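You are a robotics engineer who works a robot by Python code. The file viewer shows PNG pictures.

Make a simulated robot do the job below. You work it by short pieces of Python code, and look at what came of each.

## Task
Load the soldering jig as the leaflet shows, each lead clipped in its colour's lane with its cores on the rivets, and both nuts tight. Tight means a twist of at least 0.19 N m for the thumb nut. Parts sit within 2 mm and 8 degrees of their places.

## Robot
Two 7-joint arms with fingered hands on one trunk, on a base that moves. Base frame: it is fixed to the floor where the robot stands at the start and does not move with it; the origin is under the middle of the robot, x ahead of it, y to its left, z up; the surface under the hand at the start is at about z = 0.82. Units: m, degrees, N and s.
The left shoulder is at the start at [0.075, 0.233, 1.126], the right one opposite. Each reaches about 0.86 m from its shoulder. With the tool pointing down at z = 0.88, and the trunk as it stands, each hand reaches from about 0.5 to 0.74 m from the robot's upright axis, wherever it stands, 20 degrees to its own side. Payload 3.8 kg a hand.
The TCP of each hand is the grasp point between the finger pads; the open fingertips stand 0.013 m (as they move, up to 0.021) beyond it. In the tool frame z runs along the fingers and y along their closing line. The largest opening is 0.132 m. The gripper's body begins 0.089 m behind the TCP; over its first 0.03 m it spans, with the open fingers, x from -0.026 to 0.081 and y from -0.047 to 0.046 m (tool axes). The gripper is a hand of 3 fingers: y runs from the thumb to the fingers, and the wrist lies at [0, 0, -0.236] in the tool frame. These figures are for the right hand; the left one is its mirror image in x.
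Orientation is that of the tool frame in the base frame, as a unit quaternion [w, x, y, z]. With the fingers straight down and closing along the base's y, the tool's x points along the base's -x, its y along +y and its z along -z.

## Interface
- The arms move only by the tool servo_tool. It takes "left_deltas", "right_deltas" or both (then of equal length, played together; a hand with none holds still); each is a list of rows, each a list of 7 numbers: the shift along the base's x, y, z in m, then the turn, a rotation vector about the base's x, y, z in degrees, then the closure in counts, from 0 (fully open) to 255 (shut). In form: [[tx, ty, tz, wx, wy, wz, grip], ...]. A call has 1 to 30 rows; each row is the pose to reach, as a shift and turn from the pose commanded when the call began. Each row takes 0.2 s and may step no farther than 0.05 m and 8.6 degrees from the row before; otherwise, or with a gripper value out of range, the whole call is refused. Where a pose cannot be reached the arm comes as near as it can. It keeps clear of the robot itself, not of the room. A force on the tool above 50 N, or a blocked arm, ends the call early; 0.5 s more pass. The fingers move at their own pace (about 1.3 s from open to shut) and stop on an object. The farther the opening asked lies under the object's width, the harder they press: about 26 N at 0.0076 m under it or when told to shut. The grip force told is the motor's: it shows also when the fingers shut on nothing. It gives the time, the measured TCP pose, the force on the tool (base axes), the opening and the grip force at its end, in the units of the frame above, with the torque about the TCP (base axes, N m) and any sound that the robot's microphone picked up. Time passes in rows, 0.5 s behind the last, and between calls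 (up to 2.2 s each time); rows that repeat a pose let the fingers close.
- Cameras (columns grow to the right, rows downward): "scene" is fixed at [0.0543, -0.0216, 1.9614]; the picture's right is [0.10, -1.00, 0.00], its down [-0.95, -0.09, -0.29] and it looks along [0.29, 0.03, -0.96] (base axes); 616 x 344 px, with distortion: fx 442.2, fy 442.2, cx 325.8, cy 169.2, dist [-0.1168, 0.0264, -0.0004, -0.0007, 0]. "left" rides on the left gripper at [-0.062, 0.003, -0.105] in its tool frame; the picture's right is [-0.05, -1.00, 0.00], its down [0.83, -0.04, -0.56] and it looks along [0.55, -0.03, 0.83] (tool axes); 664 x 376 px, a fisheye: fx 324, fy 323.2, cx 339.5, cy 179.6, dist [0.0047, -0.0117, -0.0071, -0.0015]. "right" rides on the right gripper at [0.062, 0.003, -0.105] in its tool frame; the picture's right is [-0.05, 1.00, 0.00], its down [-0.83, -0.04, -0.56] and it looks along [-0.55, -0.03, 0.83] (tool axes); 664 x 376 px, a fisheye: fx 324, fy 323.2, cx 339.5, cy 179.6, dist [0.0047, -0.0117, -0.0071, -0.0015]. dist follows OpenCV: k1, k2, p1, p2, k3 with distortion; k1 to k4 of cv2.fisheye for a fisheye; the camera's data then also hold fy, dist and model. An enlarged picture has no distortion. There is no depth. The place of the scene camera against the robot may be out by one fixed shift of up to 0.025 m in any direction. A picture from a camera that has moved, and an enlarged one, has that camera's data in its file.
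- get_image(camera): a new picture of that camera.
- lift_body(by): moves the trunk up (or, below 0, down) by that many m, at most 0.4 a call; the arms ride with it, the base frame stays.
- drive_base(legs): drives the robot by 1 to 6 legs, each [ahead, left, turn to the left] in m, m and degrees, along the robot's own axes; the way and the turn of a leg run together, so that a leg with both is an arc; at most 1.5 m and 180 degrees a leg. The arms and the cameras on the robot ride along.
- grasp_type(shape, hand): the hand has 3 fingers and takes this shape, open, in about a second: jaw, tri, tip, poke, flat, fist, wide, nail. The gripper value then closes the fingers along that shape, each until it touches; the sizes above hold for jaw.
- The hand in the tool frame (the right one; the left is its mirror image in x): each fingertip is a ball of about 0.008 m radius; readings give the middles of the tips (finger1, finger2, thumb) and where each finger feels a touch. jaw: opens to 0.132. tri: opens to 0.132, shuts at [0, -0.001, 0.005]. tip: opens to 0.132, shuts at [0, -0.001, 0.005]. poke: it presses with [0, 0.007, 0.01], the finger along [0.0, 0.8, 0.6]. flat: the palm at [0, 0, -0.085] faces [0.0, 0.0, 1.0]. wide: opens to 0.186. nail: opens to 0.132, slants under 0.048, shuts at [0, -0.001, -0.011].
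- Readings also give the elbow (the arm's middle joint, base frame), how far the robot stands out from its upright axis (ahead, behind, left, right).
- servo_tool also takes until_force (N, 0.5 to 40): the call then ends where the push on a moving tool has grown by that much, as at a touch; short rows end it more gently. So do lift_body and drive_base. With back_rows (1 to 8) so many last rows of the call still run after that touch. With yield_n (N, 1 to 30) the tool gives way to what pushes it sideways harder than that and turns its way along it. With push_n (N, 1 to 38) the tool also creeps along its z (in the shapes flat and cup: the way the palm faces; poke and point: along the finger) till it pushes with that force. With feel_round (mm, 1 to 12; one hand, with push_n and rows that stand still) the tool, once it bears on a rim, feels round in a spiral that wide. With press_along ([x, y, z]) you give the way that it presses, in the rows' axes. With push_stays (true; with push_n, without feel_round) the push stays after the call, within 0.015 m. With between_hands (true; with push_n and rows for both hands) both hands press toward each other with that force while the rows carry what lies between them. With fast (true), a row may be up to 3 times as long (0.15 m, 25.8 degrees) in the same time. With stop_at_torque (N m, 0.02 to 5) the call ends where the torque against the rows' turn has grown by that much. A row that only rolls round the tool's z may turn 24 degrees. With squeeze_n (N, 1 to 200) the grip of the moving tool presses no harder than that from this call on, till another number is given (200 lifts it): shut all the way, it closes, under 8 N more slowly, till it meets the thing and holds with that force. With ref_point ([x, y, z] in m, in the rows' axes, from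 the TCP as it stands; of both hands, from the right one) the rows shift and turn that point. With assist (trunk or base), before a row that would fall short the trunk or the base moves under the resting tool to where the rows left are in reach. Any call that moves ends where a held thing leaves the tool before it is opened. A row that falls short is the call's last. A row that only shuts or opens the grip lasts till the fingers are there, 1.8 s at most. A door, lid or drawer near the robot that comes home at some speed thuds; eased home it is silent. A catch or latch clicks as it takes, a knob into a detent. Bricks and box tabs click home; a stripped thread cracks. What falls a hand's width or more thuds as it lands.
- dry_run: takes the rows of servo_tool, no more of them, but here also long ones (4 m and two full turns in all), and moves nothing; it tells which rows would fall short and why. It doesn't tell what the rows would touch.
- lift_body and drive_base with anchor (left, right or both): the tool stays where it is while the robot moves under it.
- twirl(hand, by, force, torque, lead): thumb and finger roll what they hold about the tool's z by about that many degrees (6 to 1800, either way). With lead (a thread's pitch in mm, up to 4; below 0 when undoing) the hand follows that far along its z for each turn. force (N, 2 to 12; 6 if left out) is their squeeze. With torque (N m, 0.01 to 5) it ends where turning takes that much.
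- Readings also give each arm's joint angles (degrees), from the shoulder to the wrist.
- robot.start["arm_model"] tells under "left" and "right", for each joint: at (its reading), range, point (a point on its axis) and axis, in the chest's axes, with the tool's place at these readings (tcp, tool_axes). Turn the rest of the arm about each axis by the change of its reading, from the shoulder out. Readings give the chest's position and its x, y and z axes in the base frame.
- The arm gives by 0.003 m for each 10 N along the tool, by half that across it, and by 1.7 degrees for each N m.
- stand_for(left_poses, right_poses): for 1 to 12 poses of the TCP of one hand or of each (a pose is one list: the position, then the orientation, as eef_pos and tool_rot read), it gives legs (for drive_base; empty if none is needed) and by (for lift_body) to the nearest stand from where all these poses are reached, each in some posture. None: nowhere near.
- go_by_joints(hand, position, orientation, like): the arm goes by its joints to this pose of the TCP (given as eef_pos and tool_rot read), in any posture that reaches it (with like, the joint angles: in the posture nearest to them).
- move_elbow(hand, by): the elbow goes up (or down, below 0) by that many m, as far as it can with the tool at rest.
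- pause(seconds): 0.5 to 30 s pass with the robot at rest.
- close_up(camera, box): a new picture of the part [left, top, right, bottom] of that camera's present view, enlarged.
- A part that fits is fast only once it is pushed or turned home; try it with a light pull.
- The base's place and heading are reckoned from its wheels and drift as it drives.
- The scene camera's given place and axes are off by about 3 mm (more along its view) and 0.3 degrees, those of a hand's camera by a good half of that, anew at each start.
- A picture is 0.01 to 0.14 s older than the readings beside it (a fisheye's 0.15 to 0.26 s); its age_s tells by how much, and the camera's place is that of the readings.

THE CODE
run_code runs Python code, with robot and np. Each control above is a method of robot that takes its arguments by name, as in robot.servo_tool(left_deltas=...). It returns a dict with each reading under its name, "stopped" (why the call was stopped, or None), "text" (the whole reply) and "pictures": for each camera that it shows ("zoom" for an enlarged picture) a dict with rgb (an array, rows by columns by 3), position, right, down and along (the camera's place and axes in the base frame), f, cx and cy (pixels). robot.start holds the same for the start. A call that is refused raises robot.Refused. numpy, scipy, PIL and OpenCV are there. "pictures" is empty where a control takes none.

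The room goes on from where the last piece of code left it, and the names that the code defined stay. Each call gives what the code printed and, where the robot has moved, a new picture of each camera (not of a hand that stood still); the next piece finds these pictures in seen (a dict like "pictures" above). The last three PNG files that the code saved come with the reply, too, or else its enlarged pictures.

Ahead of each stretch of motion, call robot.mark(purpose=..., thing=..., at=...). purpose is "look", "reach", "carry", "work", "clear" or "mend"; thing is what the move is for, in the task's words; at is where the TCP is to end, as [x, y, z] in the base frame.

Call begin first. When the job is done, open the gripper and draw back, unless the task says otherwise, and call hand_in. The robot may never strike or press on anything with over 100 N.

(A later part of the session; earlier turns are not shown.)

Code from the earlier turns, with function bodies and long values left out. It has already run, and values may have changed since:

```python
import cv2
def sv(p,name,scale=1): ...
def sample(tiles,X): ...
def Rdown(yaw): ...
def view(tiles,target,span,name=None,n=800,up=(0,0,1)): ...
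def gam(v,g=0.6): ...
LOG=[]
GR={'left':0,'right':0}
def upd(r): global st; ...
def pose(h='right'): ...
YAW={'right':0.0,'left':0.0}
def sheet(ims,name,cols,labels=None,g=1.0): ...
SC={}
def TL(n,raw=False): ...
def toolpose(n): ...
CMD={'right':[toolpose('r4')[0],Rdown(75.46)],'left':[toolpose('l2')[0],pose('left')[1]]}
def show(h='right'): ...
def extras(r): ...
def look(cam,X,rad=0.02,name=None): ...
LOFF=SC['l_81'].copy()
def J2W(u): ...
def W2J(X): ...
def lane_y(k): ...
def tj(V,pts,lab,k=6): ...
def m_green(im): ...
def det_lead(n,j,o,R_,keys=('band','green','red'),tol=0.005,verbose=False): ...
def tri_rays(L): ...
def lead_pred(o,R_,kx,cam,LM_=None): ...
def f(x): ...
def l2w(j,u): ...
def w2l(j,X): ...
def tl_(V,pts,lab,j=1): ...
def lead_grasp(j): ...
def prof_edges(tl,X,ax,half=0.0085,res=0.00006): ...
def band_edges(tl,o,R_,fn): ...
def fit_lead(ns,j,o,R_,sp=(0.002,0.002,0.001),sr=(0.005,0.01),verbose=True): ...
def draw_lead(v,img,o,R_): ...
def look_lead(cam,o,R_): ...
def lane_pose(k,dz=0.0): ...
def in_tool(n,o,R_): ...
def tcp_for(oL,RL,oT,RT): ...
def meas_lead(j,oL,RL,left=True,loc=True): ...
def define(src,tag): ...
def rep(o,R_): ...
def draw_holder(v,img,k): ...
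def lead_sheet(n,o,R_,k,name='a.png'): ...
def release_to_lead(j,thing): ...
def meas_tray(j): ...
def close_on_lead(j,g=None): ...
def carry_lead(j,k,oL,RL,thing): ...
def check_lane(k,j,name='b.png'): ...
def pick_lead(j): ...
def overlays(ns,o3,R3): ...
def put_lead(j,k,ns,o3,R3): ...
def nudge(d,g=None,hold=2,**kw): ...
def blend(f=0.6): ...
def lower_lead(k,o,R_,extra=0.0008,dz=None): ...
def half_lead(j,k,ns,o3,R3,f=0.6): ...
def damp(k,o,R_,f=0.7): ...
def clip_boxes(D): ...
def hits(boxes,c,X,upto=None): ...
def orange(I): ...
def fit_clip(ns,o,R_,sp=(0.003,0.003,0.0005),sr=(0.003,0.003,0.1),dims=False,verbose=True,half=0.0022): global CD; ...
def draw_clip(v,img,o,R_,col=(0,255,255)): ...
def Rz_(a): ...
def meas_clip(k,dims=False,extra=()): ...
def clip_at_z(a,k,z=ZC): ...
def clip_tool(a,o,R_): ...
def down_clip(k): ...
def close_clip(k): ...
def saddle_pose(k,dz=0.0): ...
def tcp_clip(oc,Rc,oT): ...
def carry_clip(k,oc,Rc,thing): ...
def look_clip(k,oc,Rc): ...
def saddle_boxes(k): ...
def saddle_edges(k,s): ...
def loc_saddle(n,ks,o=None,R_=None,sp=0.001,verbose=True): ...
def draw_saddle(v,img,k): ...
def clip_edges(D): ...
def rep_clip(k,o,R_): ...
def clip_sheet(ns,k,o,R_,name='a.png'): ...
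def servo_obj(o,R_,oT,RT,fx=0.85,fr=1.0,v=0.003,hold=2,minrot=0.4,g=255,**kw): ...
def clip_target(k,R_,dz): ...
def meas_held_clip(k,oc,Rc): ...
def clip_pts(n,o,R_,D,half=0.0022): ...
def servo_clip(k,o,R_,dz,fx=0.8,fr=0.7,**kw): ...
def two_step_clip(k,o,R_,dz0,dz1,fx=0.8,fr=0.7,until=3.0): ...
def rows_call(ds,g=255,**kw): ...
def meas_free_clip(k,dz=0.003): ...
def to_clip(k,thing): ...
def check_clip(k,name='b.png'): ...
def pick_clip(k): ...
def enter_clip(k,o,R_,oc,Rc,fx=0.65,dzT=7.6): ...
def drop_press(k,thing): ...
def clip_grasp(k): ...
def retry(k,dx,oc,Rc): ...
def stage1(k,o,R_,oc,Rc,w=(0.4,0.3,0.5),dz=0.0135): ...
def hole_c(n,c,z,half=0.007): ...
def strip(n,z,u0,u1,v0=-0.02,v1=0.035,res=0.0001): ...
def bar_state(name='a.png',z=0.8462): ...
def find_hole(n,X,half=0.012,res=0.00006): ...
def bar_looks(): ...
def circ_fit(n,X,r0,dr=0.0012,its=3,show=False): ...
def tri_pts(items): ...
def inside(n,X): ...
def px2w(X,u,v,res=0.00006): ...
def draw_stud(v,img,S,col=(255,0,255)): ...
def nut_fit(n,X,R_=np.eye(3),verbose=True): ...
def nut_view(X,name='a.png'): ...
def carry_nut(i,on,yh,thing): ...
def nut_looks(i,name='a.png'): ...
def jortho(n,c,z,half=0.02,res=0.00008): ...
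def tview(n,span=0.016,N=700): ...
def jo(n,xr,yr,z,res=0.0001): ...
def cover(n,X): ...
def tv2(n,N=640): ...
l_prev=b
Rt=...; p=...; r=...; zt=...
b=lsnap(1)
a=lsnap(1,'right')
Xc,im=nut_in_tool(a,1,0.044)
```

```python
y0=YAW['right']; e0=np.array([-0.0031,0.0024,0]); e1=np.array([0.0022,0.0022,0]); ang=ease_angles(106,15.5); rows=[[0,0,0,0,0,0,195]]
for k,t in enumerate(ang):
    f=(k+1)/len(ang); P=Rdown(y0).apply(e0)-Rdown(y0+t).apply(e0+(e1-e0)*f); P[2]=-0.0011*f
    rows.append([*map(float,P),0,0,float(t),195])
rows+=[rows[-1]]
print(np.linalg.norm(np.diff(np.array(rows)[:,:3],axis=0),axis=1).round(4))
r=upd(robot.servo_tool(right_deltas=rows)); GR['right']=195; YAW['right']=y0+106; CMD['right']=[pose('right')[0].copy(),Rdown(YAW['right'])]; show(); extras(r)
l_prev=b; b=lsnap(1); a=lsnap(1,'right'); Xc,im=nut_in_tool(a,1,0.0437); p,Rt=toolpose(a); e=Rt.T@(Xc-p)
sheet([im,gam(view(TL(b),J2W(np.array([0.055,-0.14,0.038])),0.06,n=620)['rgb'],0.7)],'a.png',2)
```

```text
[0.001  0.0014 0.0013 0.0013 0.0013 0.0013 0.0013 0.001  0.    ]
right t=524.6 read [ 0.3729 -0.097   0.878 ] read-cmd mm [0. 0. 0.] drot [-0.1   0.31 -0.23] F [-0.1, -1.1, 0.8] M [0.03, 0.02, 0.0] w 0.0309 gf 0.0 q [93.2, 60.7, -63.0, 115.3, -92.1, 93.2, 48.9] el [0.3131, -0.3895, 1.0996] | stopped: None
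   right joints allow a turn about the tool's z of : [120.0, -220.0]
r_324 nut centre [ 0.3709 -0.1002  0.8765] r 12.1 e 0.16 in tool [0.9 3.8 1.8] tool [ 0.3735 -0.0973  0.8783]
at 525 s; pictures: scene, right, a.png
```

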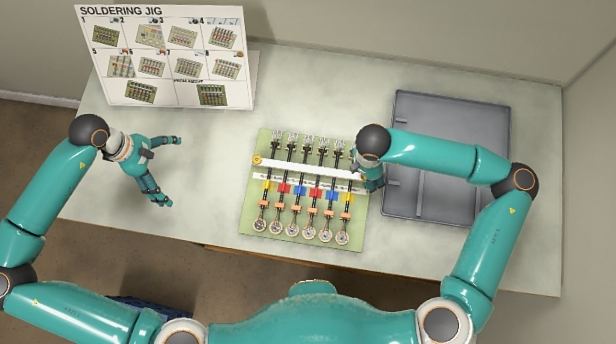

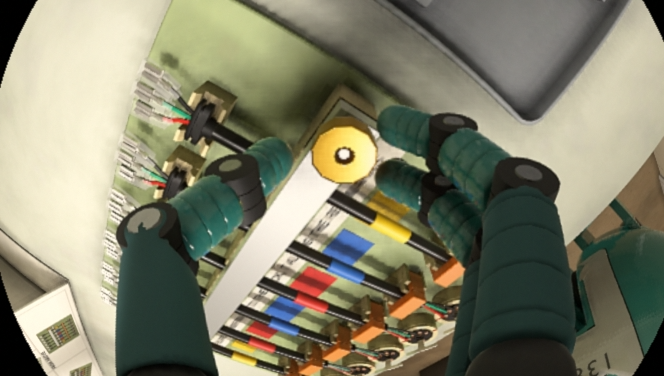

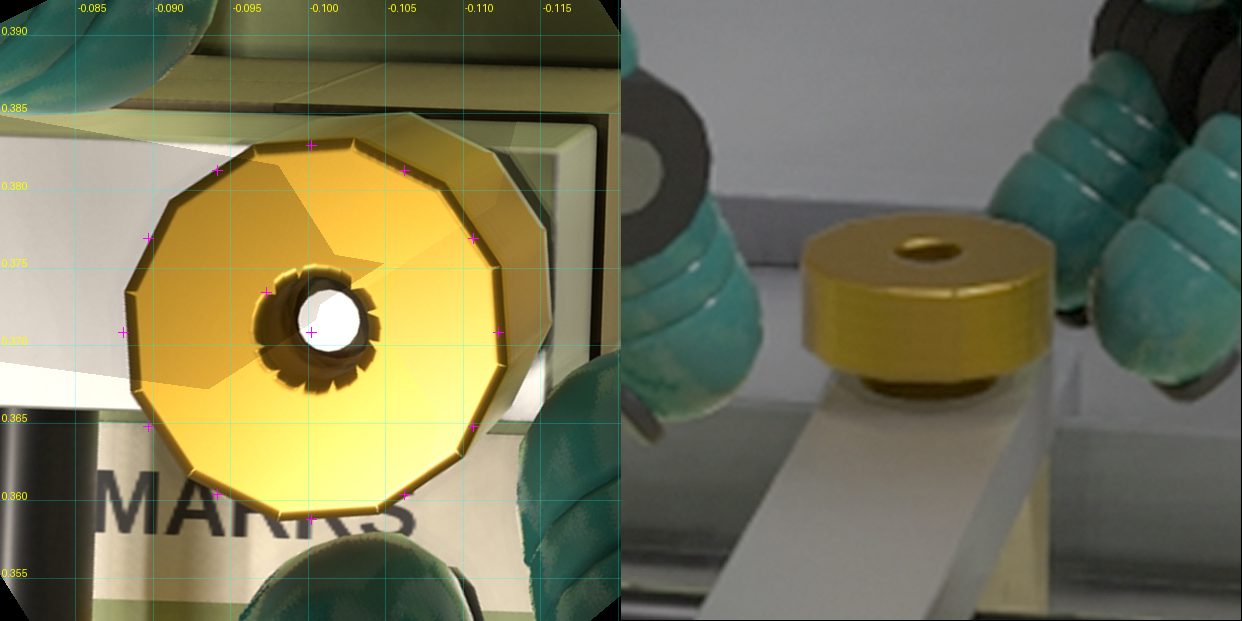

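```python
Rt=pose('right')[1]; d=Rt.apply([-0.0008,0.0016,0]); d[2]=0; ref=Rt.apply([0.002,0.0022,0]); ref[2]=0; a_t0=a; im0=im
D=[float(x) for x in d]
rows=[[*map(float,d*0.7),0,0,0,195],[*D,0,0,0,225],[*D,0,0,0,255],[*D,0,0,0,255],[*D,0,0,0,255]]+[[*D,0,0,-float(t),255] for t in np.arange(3,76,3)]
r=upd(robot.servo_tool(right_deltas=rows,ref_point=[float(x) for x in ref],squeeze_n=200,stop_at_torque=0.32)); GR['right']=255
YAW['right']=85; YAW['right']=yaw_now(); CMD['right']=[pose('right')[0].copy(),Rdown(YAW['right'])]; show(); extras(r); print(YAW['right'],r['right_fingertips'])
a=lsnap(1,'right'); b=lsnap(1); Xc,im=nut_in_tool(a,1,0.0436)
rr=toolpose(a)[0]-Xc; F=np.array(r['right_force']); print('torque about nut',r['right_moment'][2]+rr[0]*F[1]-rr[1]*F[0])
sheet([im0,im,gam(view(TL(b),J2W(np.array([0.055,-0.14,0.038])),0.06,n=620)['rgb'],0.8)],'b.png',3,g=0.85)
```

```text
right t=529.2 read [ 0.3735 -0.0979  0.8757] read-cmd mm [0. 0. 0.] drot [-0.06  0.65 -0.  ] F [0.4, -0.1, 0.6] M [-0.04, 0.08, 0.2] w 0.0172 gf 26.3 q [92.7, 60.3, -62.3, 115.2, -92.4, 93.9, 73.2] el [0.3145, -0.385, 1.0951] | stopped: stopped in row 15 (right hand): the torque grew by the amount asked; the commanded pose is now the measured one
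   right_touch : [[0.0087, 0.0135, 0.0076], [-0.0076, 0.0076, 0.0039], [0.0019, -0.0109, 0.0019]]
   right joints allow a turn about the tool's z of : [100.0, -240.0]
   stopped in row 15 (right hand) : the torque grew by the amount asked; the commanded pose is now the measured one
100.87263686554957 [[0.0115, 0.0166, 0.0051], [-0.0121, 0.0123, 0.0037], [-0.0001, -0.0162, 0.0024]]
r_325 nut centre [ 0.3723 -0.1011  0.8764] r 12.1 e 0.26 in tool [ 3.   1.8 -0. ] tool [ 0.3735 -0.0978  0.8763]
torque about nut 0.19856466080282442
at 529 s; pictures: scene, right, b.png
```

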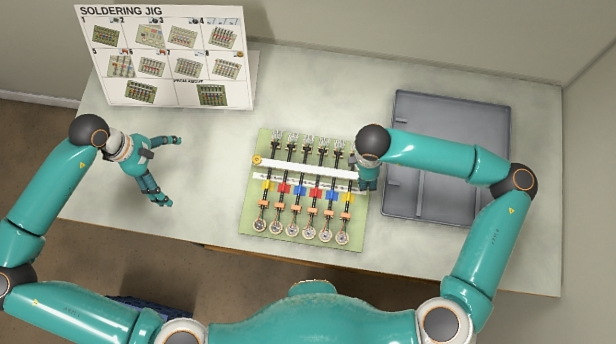

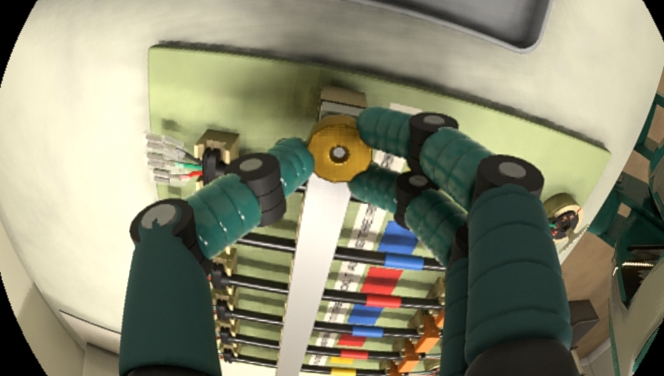

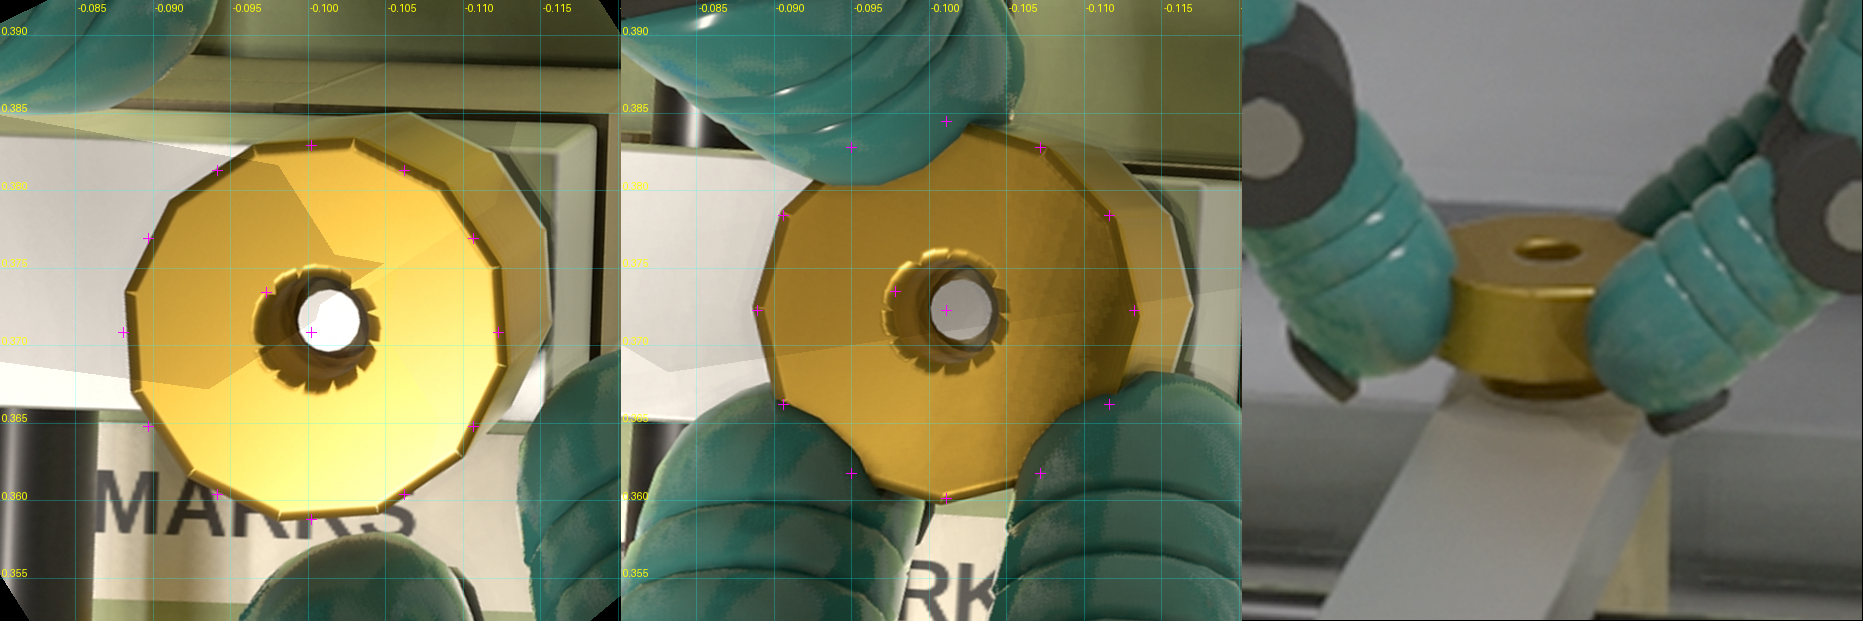

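```python
Rt=pose('right')[1]; ref=Rt.apply([0.003,0.0018,0]); ref[2]=0
rows=[[0,0,0,0,0,-float(t),255] for t in (1.5,3,4.5,6)]
r=upd(robot.servo_tool(right_deltas=rows,ref_point=[float(x) for x in ref],stop_at_torque=0.22))
YAW['right']=yaw_now(); CMD['right']=[pose('right')[0].copy(),Rdown(YAW['right'])]; show(); extras(r); print(YAW['right'],r['right_fingertips'])
im0=im; a=lsnap(1,'right'); Xc,im=nut_in_tool(a,1,0.0436)
rr=toolpose(a)[0]-Xc; F=np.array(r['right_force']); print('torque about nut',r['right_moment'][2]+rr[0]*F[1]-rr[1]*F[0])
sheet([im0,im],'a.png',2,g=0.85)
```

```text
right t=530.6 read [ 0.3738 -0.0981  0.8756] read-cmd mm [0. 0. 0.] drot [-0.03  0.65 -0.  ] F [0.4, 2.7, 0.6] M [0.02, 0.08, 0.28] w 0.0172 gf 25.5 q [92.6, 60.3, -62.2, 115.2, -92.5, 94.0, 78.8] el [0.3155, -0.388, 1.0949] | stopped: None
   right_touch : [[0.0076, 0.0113, 0.0051], [-0.0074, 0.0081, 0.0037], [0.0018, -0.011, 0.0028]]
   right joints allow a turn about the tool's z of : [90.0, -250.0]
95.35219574721823 [[0.0115, 0.0166, 0.0051], [-0.0121, 0.0123, 0.0037], [-0.0001, -0.0162, 0.0024]]
r_327 nut centre [ 0.3725 -0.1005  0.8764] r 12.2 e 0.12 in tool [2.8 1.8 0.1] tool [ 0.374  -0.0975  0.8764]
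torque about nut 0.2829187956971963
at 531 s; pictures: scene, right, a.png
```

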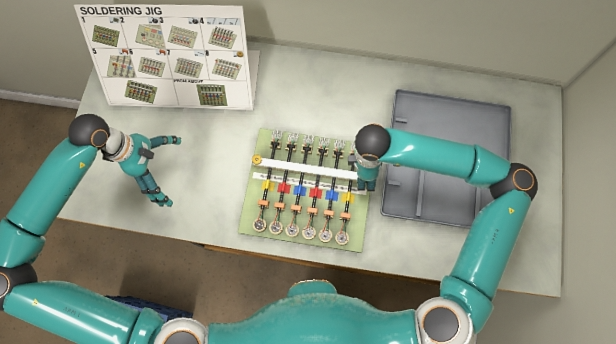

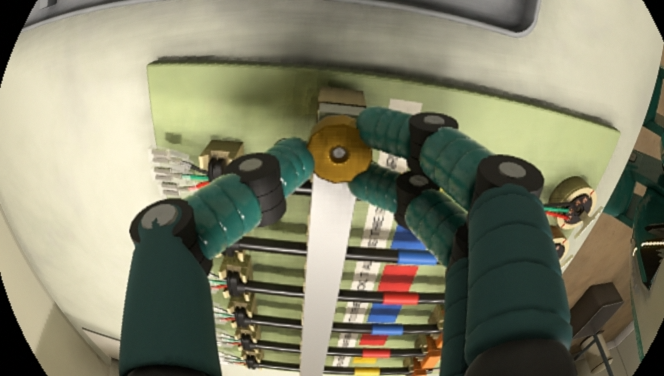

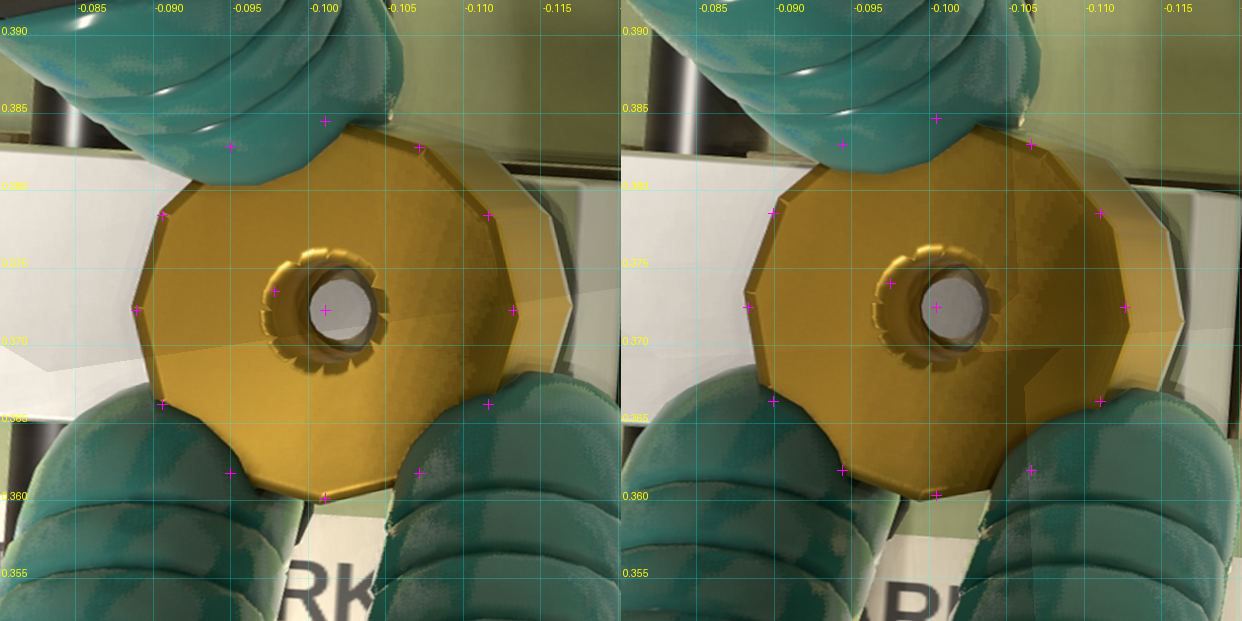

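```python
Rt=pose('right')[1]; ref=Rt.apply([0.0028,0.0018,0]); ref[2]=0
rows=[[0,0,0,0,0,-float(t),255] for t in (1.7,3.4,5)]
r=upd(robot.servo_tool(right_deltas=rows,ref_point=[float(x) for x in ref],stop_at_torque=0.2))
YAW['right']=yaw_now(); CMD['right']=[pose('right')[0].copy(),Rdown(YAW['right'])]; show(); extras(r); print(YAW['right'],r['right_fingertips'])
im0=im; a=lsnap(1,'right'); Xc,im=nut_in_tool(a,1,0.0436)
rr=toolpose(a)[0]-Xc; F=np.array(r['right_force']); print('torque about nut',r['right_moment'][2]+rr[0]*F[1]-rr[1]*F[0])
sheet([im0,im],'b.png',2,g=0.85)
print([ (L['time_s'],L.get('heard')) for L in LOG if L.get('heard')])
```

```text
right t=531.5 read [ 0.3745 -0.0972  0.8761] read-cmd mm [0. 0. 0.] drot [-0.16  0.81 -0.  ] F [0.0, 2.2, 0.0] M [0.01, 0.03, 0.26] w 0.0172 gf 27.1 q [92.5, 60.2, -62.1, 115.0, -92.3, 94.2, 83.7] el [0.3155, -0.388, 1.0949] | stopped: None
   right_touch : [[0.0077, 0.0114, 0.0049], [-0.0078, 0.0076, 0.0043], [0.002, -0.011, 0.0034]]
   right joints allow a turn about the tool's z of : [90.0, -250.0]
90.16092732319672 [[0.0115, 0.0166, 0.0051], [-0.0121, 0.0123, 0.0037], [-0.0001, -0.0162, 0.0024]]
r_328 nut centre [ 0.3724 -0.1001  0.8764] r 12.2 e 0.18 in tool [2.6 1.8 0.4] tool [ 0.3742 -0.0975  0.8768]
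torque about nut 0.263935345427674
[(230.9, 'snap'), (250.3, 'snap'), (271.3, 'snap'), (294.4, 'snap'), (314.0, 'snap'), (333.9, 'snap')]
at 532 s; pictures: scene, right, b.png
```

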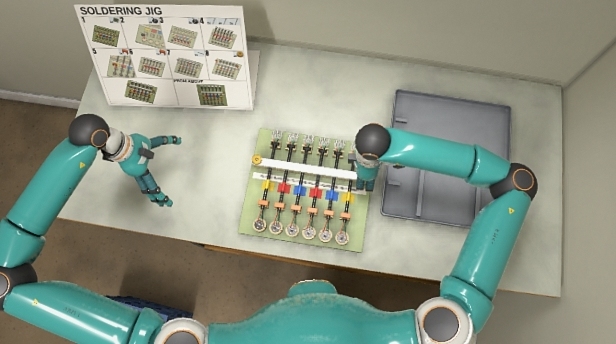

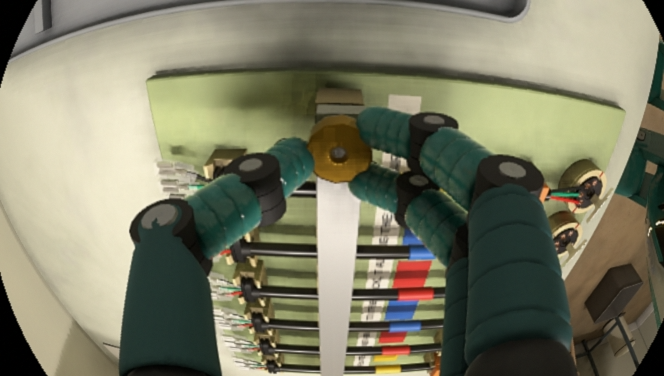

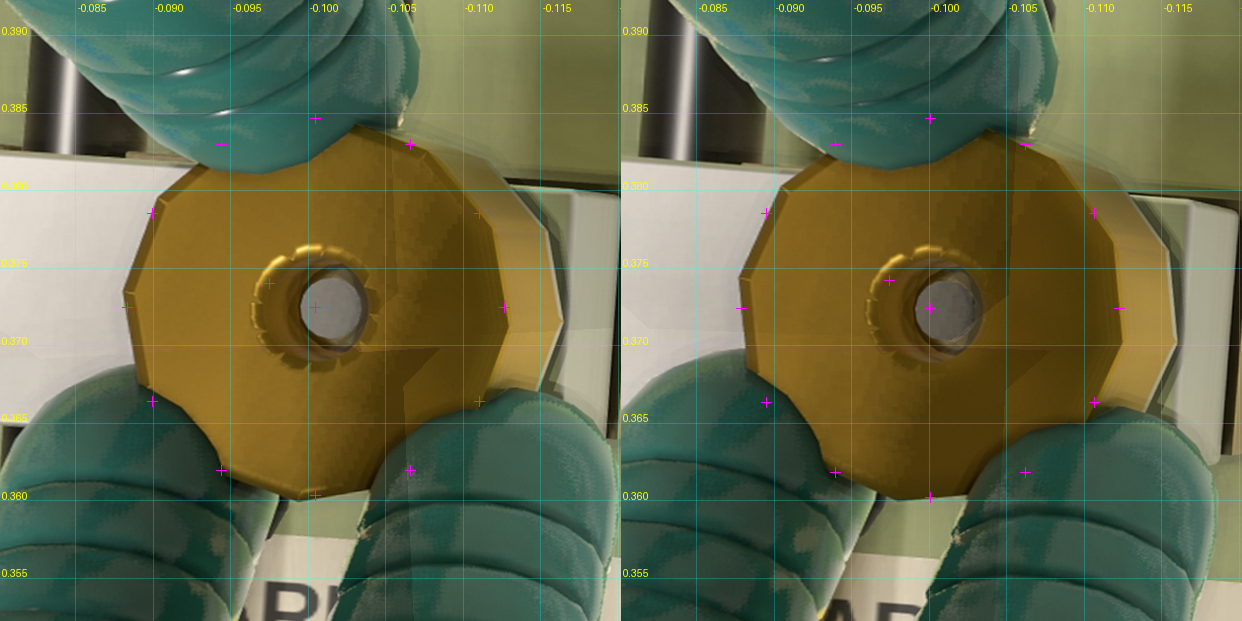

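```python
Rt=pose('right')[1]; ref=Rt.apply([0.0026,0.0018,0]); ref[2]=0
rows=[[0,0,0,0,0,-float(t),255] for t in (2,5,8,11,14,17,20,23,25)]
r=upd(robot.servo_tool(right_deltas=rows,ref_point=[float(x) for x in ref],stop_at_torque=0.25))
YAW['right']=yaw_now(); CMD['right']=[pose('right')[0].copy(),Rdown(YAW['right'])]; show(); extras(r); print(YAW['right'],r['right_fingertips'])
im0=im; a=lsnap(1,'right'); Xc,im=nut_in_tool(a,1,0.0436)
rr=toolpose(a)[0]-Xc; F=np.array(r['right_force']); print('torque about nut',r['right_moment'][2]+rr[0]*F[1]-rr[1]*F[0])
sheet([im0,im],'a.png',2,g=0.85)
```

```text
right t=533.6 read [ 0.3752 -0.0981  0.8764] read-cmd mm [0. 0. 0.] drot [-0.08  0.76 -0.  ] F [0.3, 0.2, -0.3] M [0.0, 0.04, 0.4] w 0.0172 gf 25.9 q [91.9, 60.1, -61.3, 114.7, -92.5, 94.7, 108.1] el [0.3165, -0.3851, 1.0917] | stopped: None
   right_touch : [[0.0079, 0.0127, 0.0049], [-0.0079, 0.0093, 0.0041], [0.0023, -0.0092, 0.0031]]
   right joints allow a turn about the tool's z of : [60.0, -280.0]
65.50432635397169 [[0.0115, 0.0166, 0.0051], [-0.0121, 0.0123, 0.0037], [-0.0001, -0.0162, 0.0024]]
r_329 nut centre [ 0.3724 -0.0999  0.8764] r 12.2 e 0.20 in tool [3.  1.9 0.1] tool [ 0.3753 -0.098   0.8765]
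torque about nut 0.4000081088191421
at 534 s; pictures: scene, right, a.png
```

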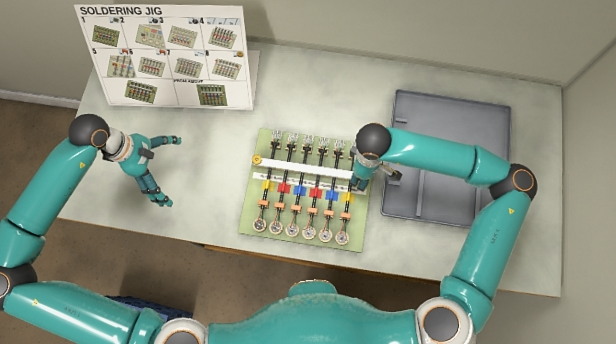

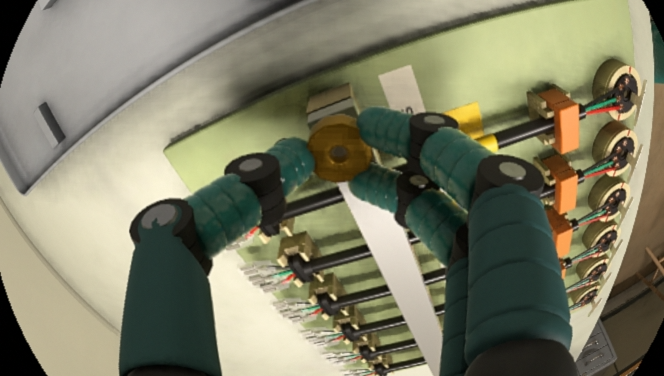

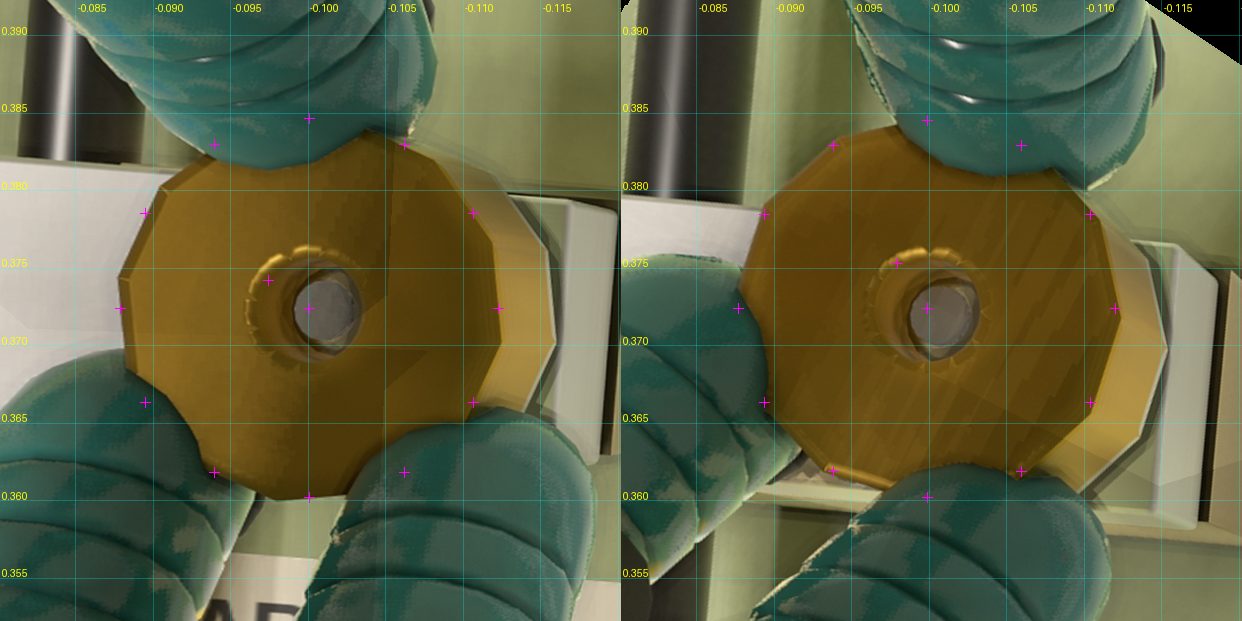

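```python
Pe=np.array([0.44,-0.23,0.975])
robot.mark(purpose='clear',thing='right thumb nut and the jig',at=[float(x) for x in Pe])
p0=pose('right')[0].copy(); y0=YAW['right']; CMD['right']=[p0.copy(),pose('right')[1]]
dE=Pe-p0
path=[([0,0,0],195),([0,0,0.006],195),([0,0,0.02],180),([0.004,-0.008,0.042],150),([0.016,-0.03,0.065],110),([0.034,-0.065,0.083],70),([0.05,-0.10,0.094],30),([0.06,-0.122,0.098],0),(list(dE),0),(list(dE),0)]
rows=[[*map(float,d),0,0,0,g] for d,g in path]
print(robot.dry_run(right_deltas=rows)['text'])
r=upd(robot.servo_tool(right_deltas=rows)); GR['right']=0; CMD['right'][0]=Pe.copy(); show(); extras(r)
```

```text
every row is in reach
right fingertips at the last pose, as now bent (base frame): [[0.42, -0.234, 0.97], [0.434, -0.214, 0.971], [0.455, -0.237, 0.972]]
right t=536.8 read [ 0.4392 -0.2319  0.9775] read-cmd mm [-0.8 -1.9  2.5] drot [ 0.05 -0.1   1.08] F [-0.8, 0.5, 0.0] M [0.02, 0.01, 0.03] w 0.1318 gf 0.1 q [95.0, 78.7, -53.8, 103.9, -81.6, 101.5, 83.7] el [0.2619, -0.4578, 1.1542] | stopped: None
   right joints allow a turn about the tool's z of : [90.0, -250.0]
at 537 s; pictures: scene, right
```

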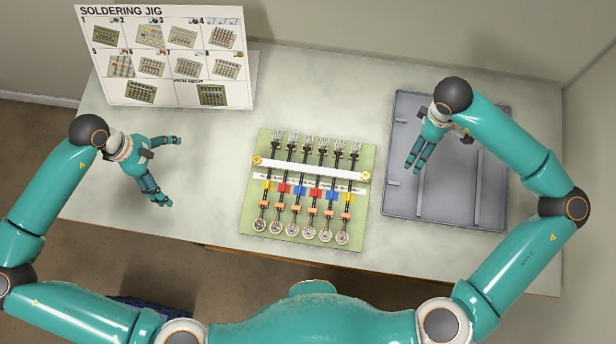

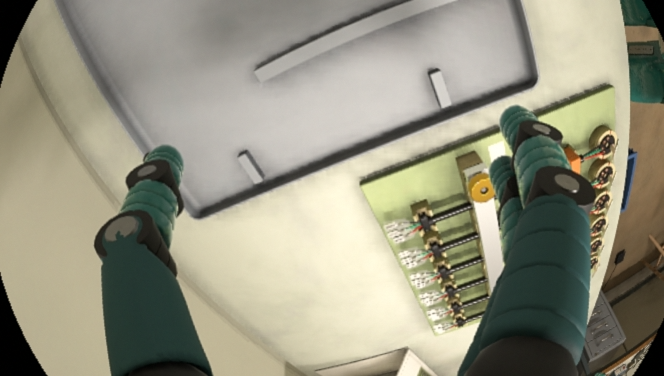

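```python
tiles=[]
for jx in (-0.095,0.0,0.095):
    for jy in (-0.1,0.0,0.1):
        tiles+=TL(look('scene',J2W(np.array([jx,jy,0.015])),0.062))
xs=np.arange(0.15,-0.15,-0.0002); ys=np.arange(0.17,-0.17,-0.0002); U,V=np.meshgrid(xs,ys,indexing='ij')
img=sample(tiles,J2W(np.c_[U.ravel(),V.ravel(),np.full(U.size,0.012)])).reshape(*U.shape,3).clip(0,255).astype(np.uint8)
sv(img,'a.png')
z=robot.close_up(camera='scene',box=[70,0,260,112]); sv(z['pictures']['zoom']['rgb'],'b.png')
bl=lsnap(0); br=lsnap(1); ar=lsnap(1,'right')
sheet([gam(view(TL(bl),J2W(np.array([0.055,0.14,0.03])),0.06,n=600)['rgb'],0.7),gam(view(TL(br),J2W(np.array([0.055,-0.14,0.033])),0.06,n=600)['rgb'],0.7),gam(view(TL(ar),J2W(np.array([0.055,-0.14,0.03])),0.06,n=600)['rgb'],0.8)],'c.png',3)
```

```text
at 537 s; pictures: a.png, b.png, c.png
```

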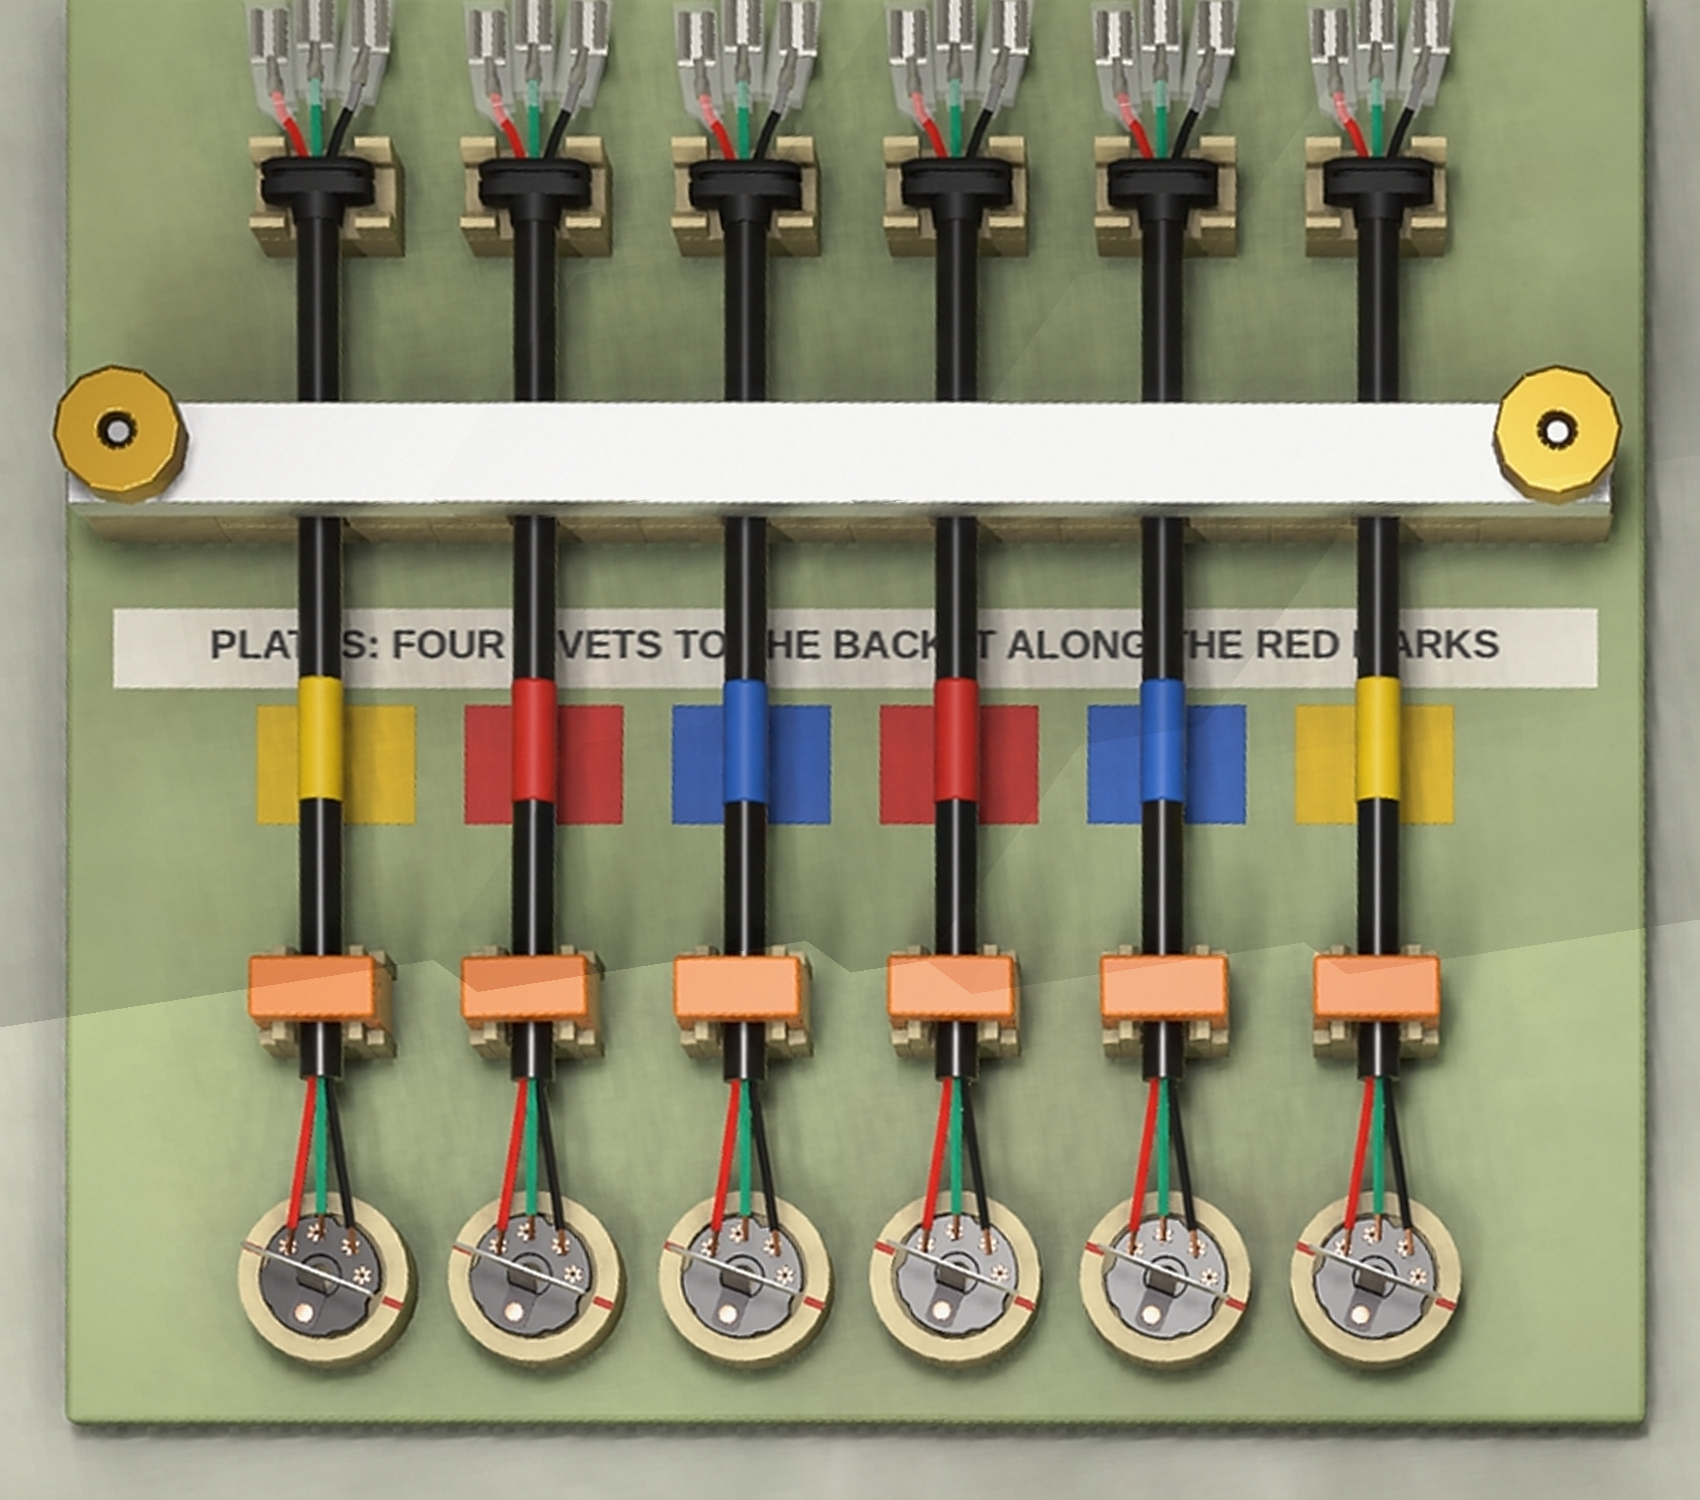

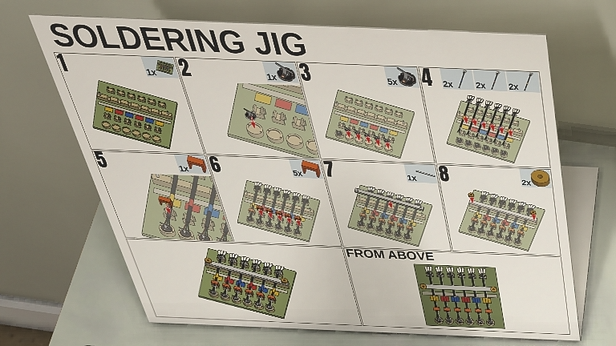

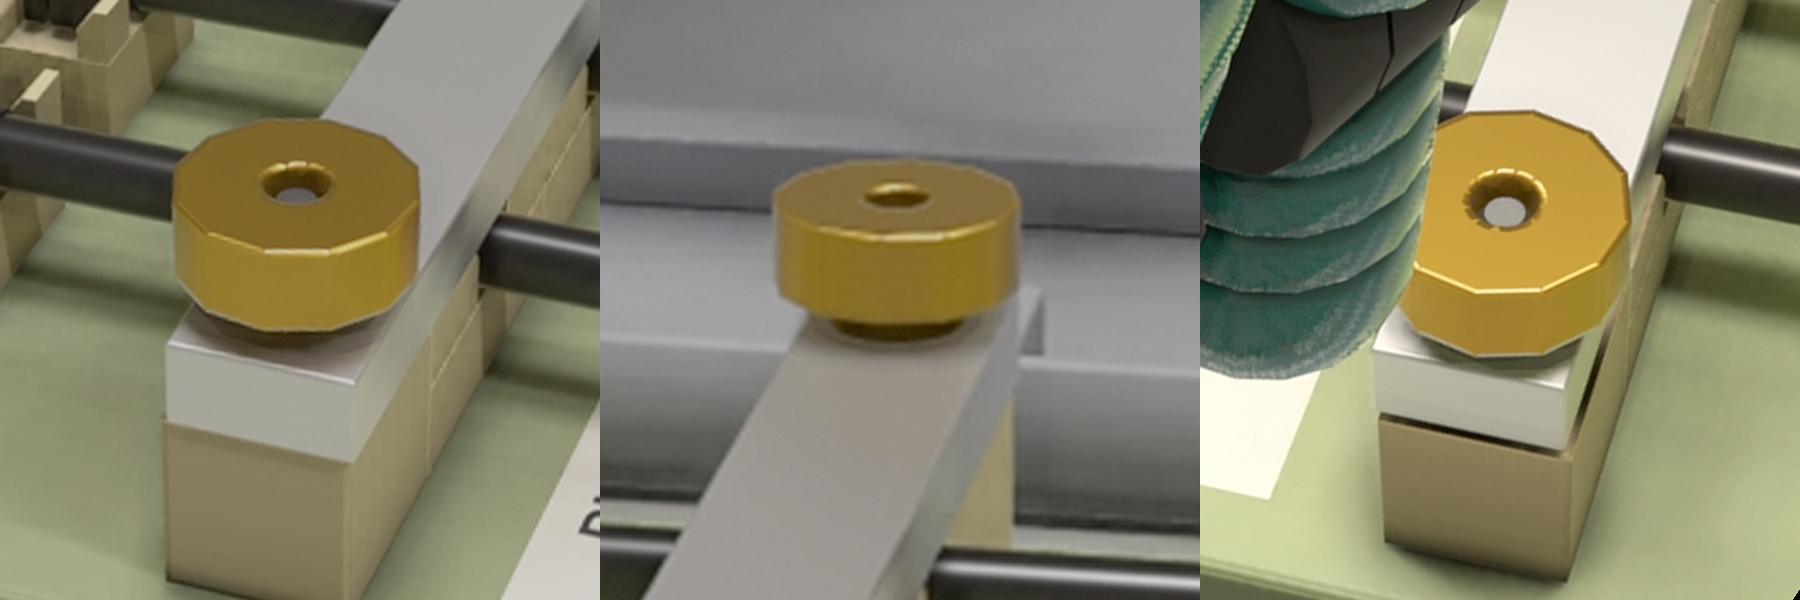

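```python
ims=[]
for k in range(6):
    c=(-0.1035,lane_y(k)); n=look('scene',J2W(np.array([c[0],c[1],0.012])),0.022)
    im=jortho(n,c,0.011,half=0.019,res=0.000065); h=im.shape[0]//2; cv2.drawMarker(im,(h,h),(255,0,255),0,10,1); ims.append(im)
sheet(ims,'a.png',3)
print([round(lane_y(k)*1e3,1) for k in range(6)])
```

```text
[np.float64(147.1), np.float64(105.1), np.float64(63.0), np.float64(21.0), np.float64(-21.0), np.float64(-63.0)]
at 537 s; pictures: a.png
```

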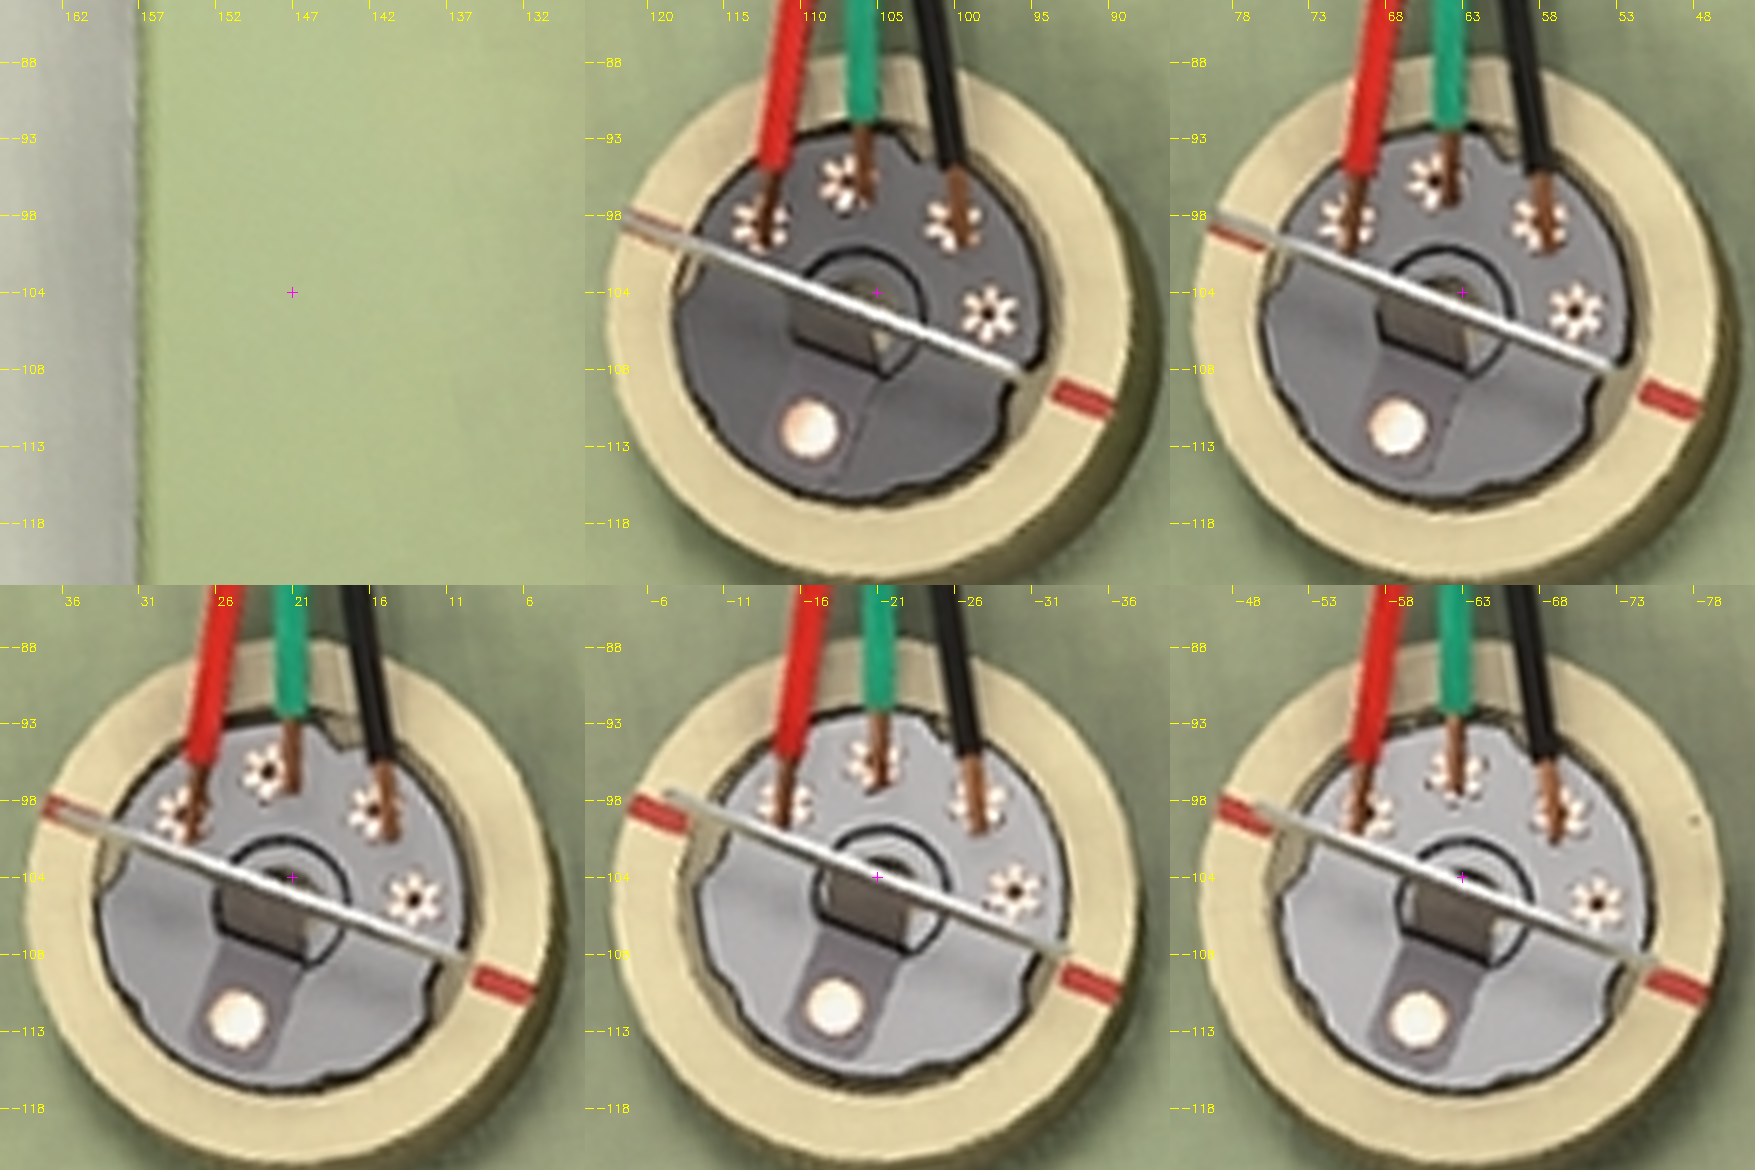

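```python
k=6; c=(-0.1035,lane_y(k)); n=look('scene',J2W(np.array([c[0],c[1],0.012])),0.022)
im=jortho(n,c,0.011,half=0.019,res=0.000065)
n2=look('left',J2W(np.array([[-0.06,0.105,0.02],[-0.06,-0.105,0.02],[-0.11,0.105,0.01]])),0.02); SC[n2]=LOFF.copy()
sheet([im,gam(view(TL(n2),J2W(np.array([-0.07,0.03,0.015])),0.15,n=585)['rgb'],0.75)],'b.png',2)
```

```text
at 537 s; pictures: b.png
```

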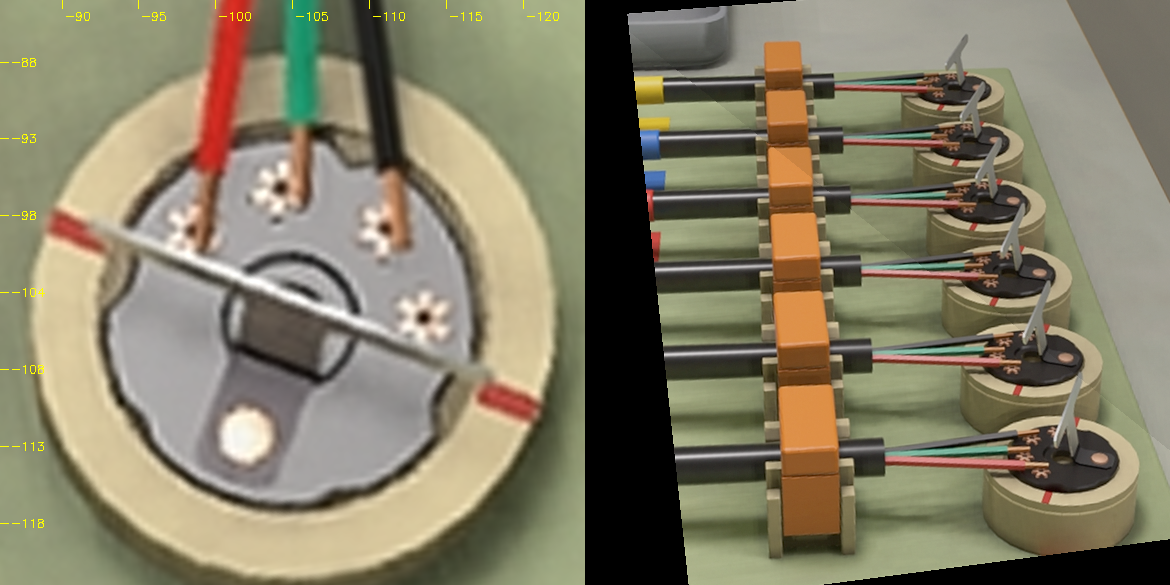

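Request:
hand_in()

```text
Handed in.
```

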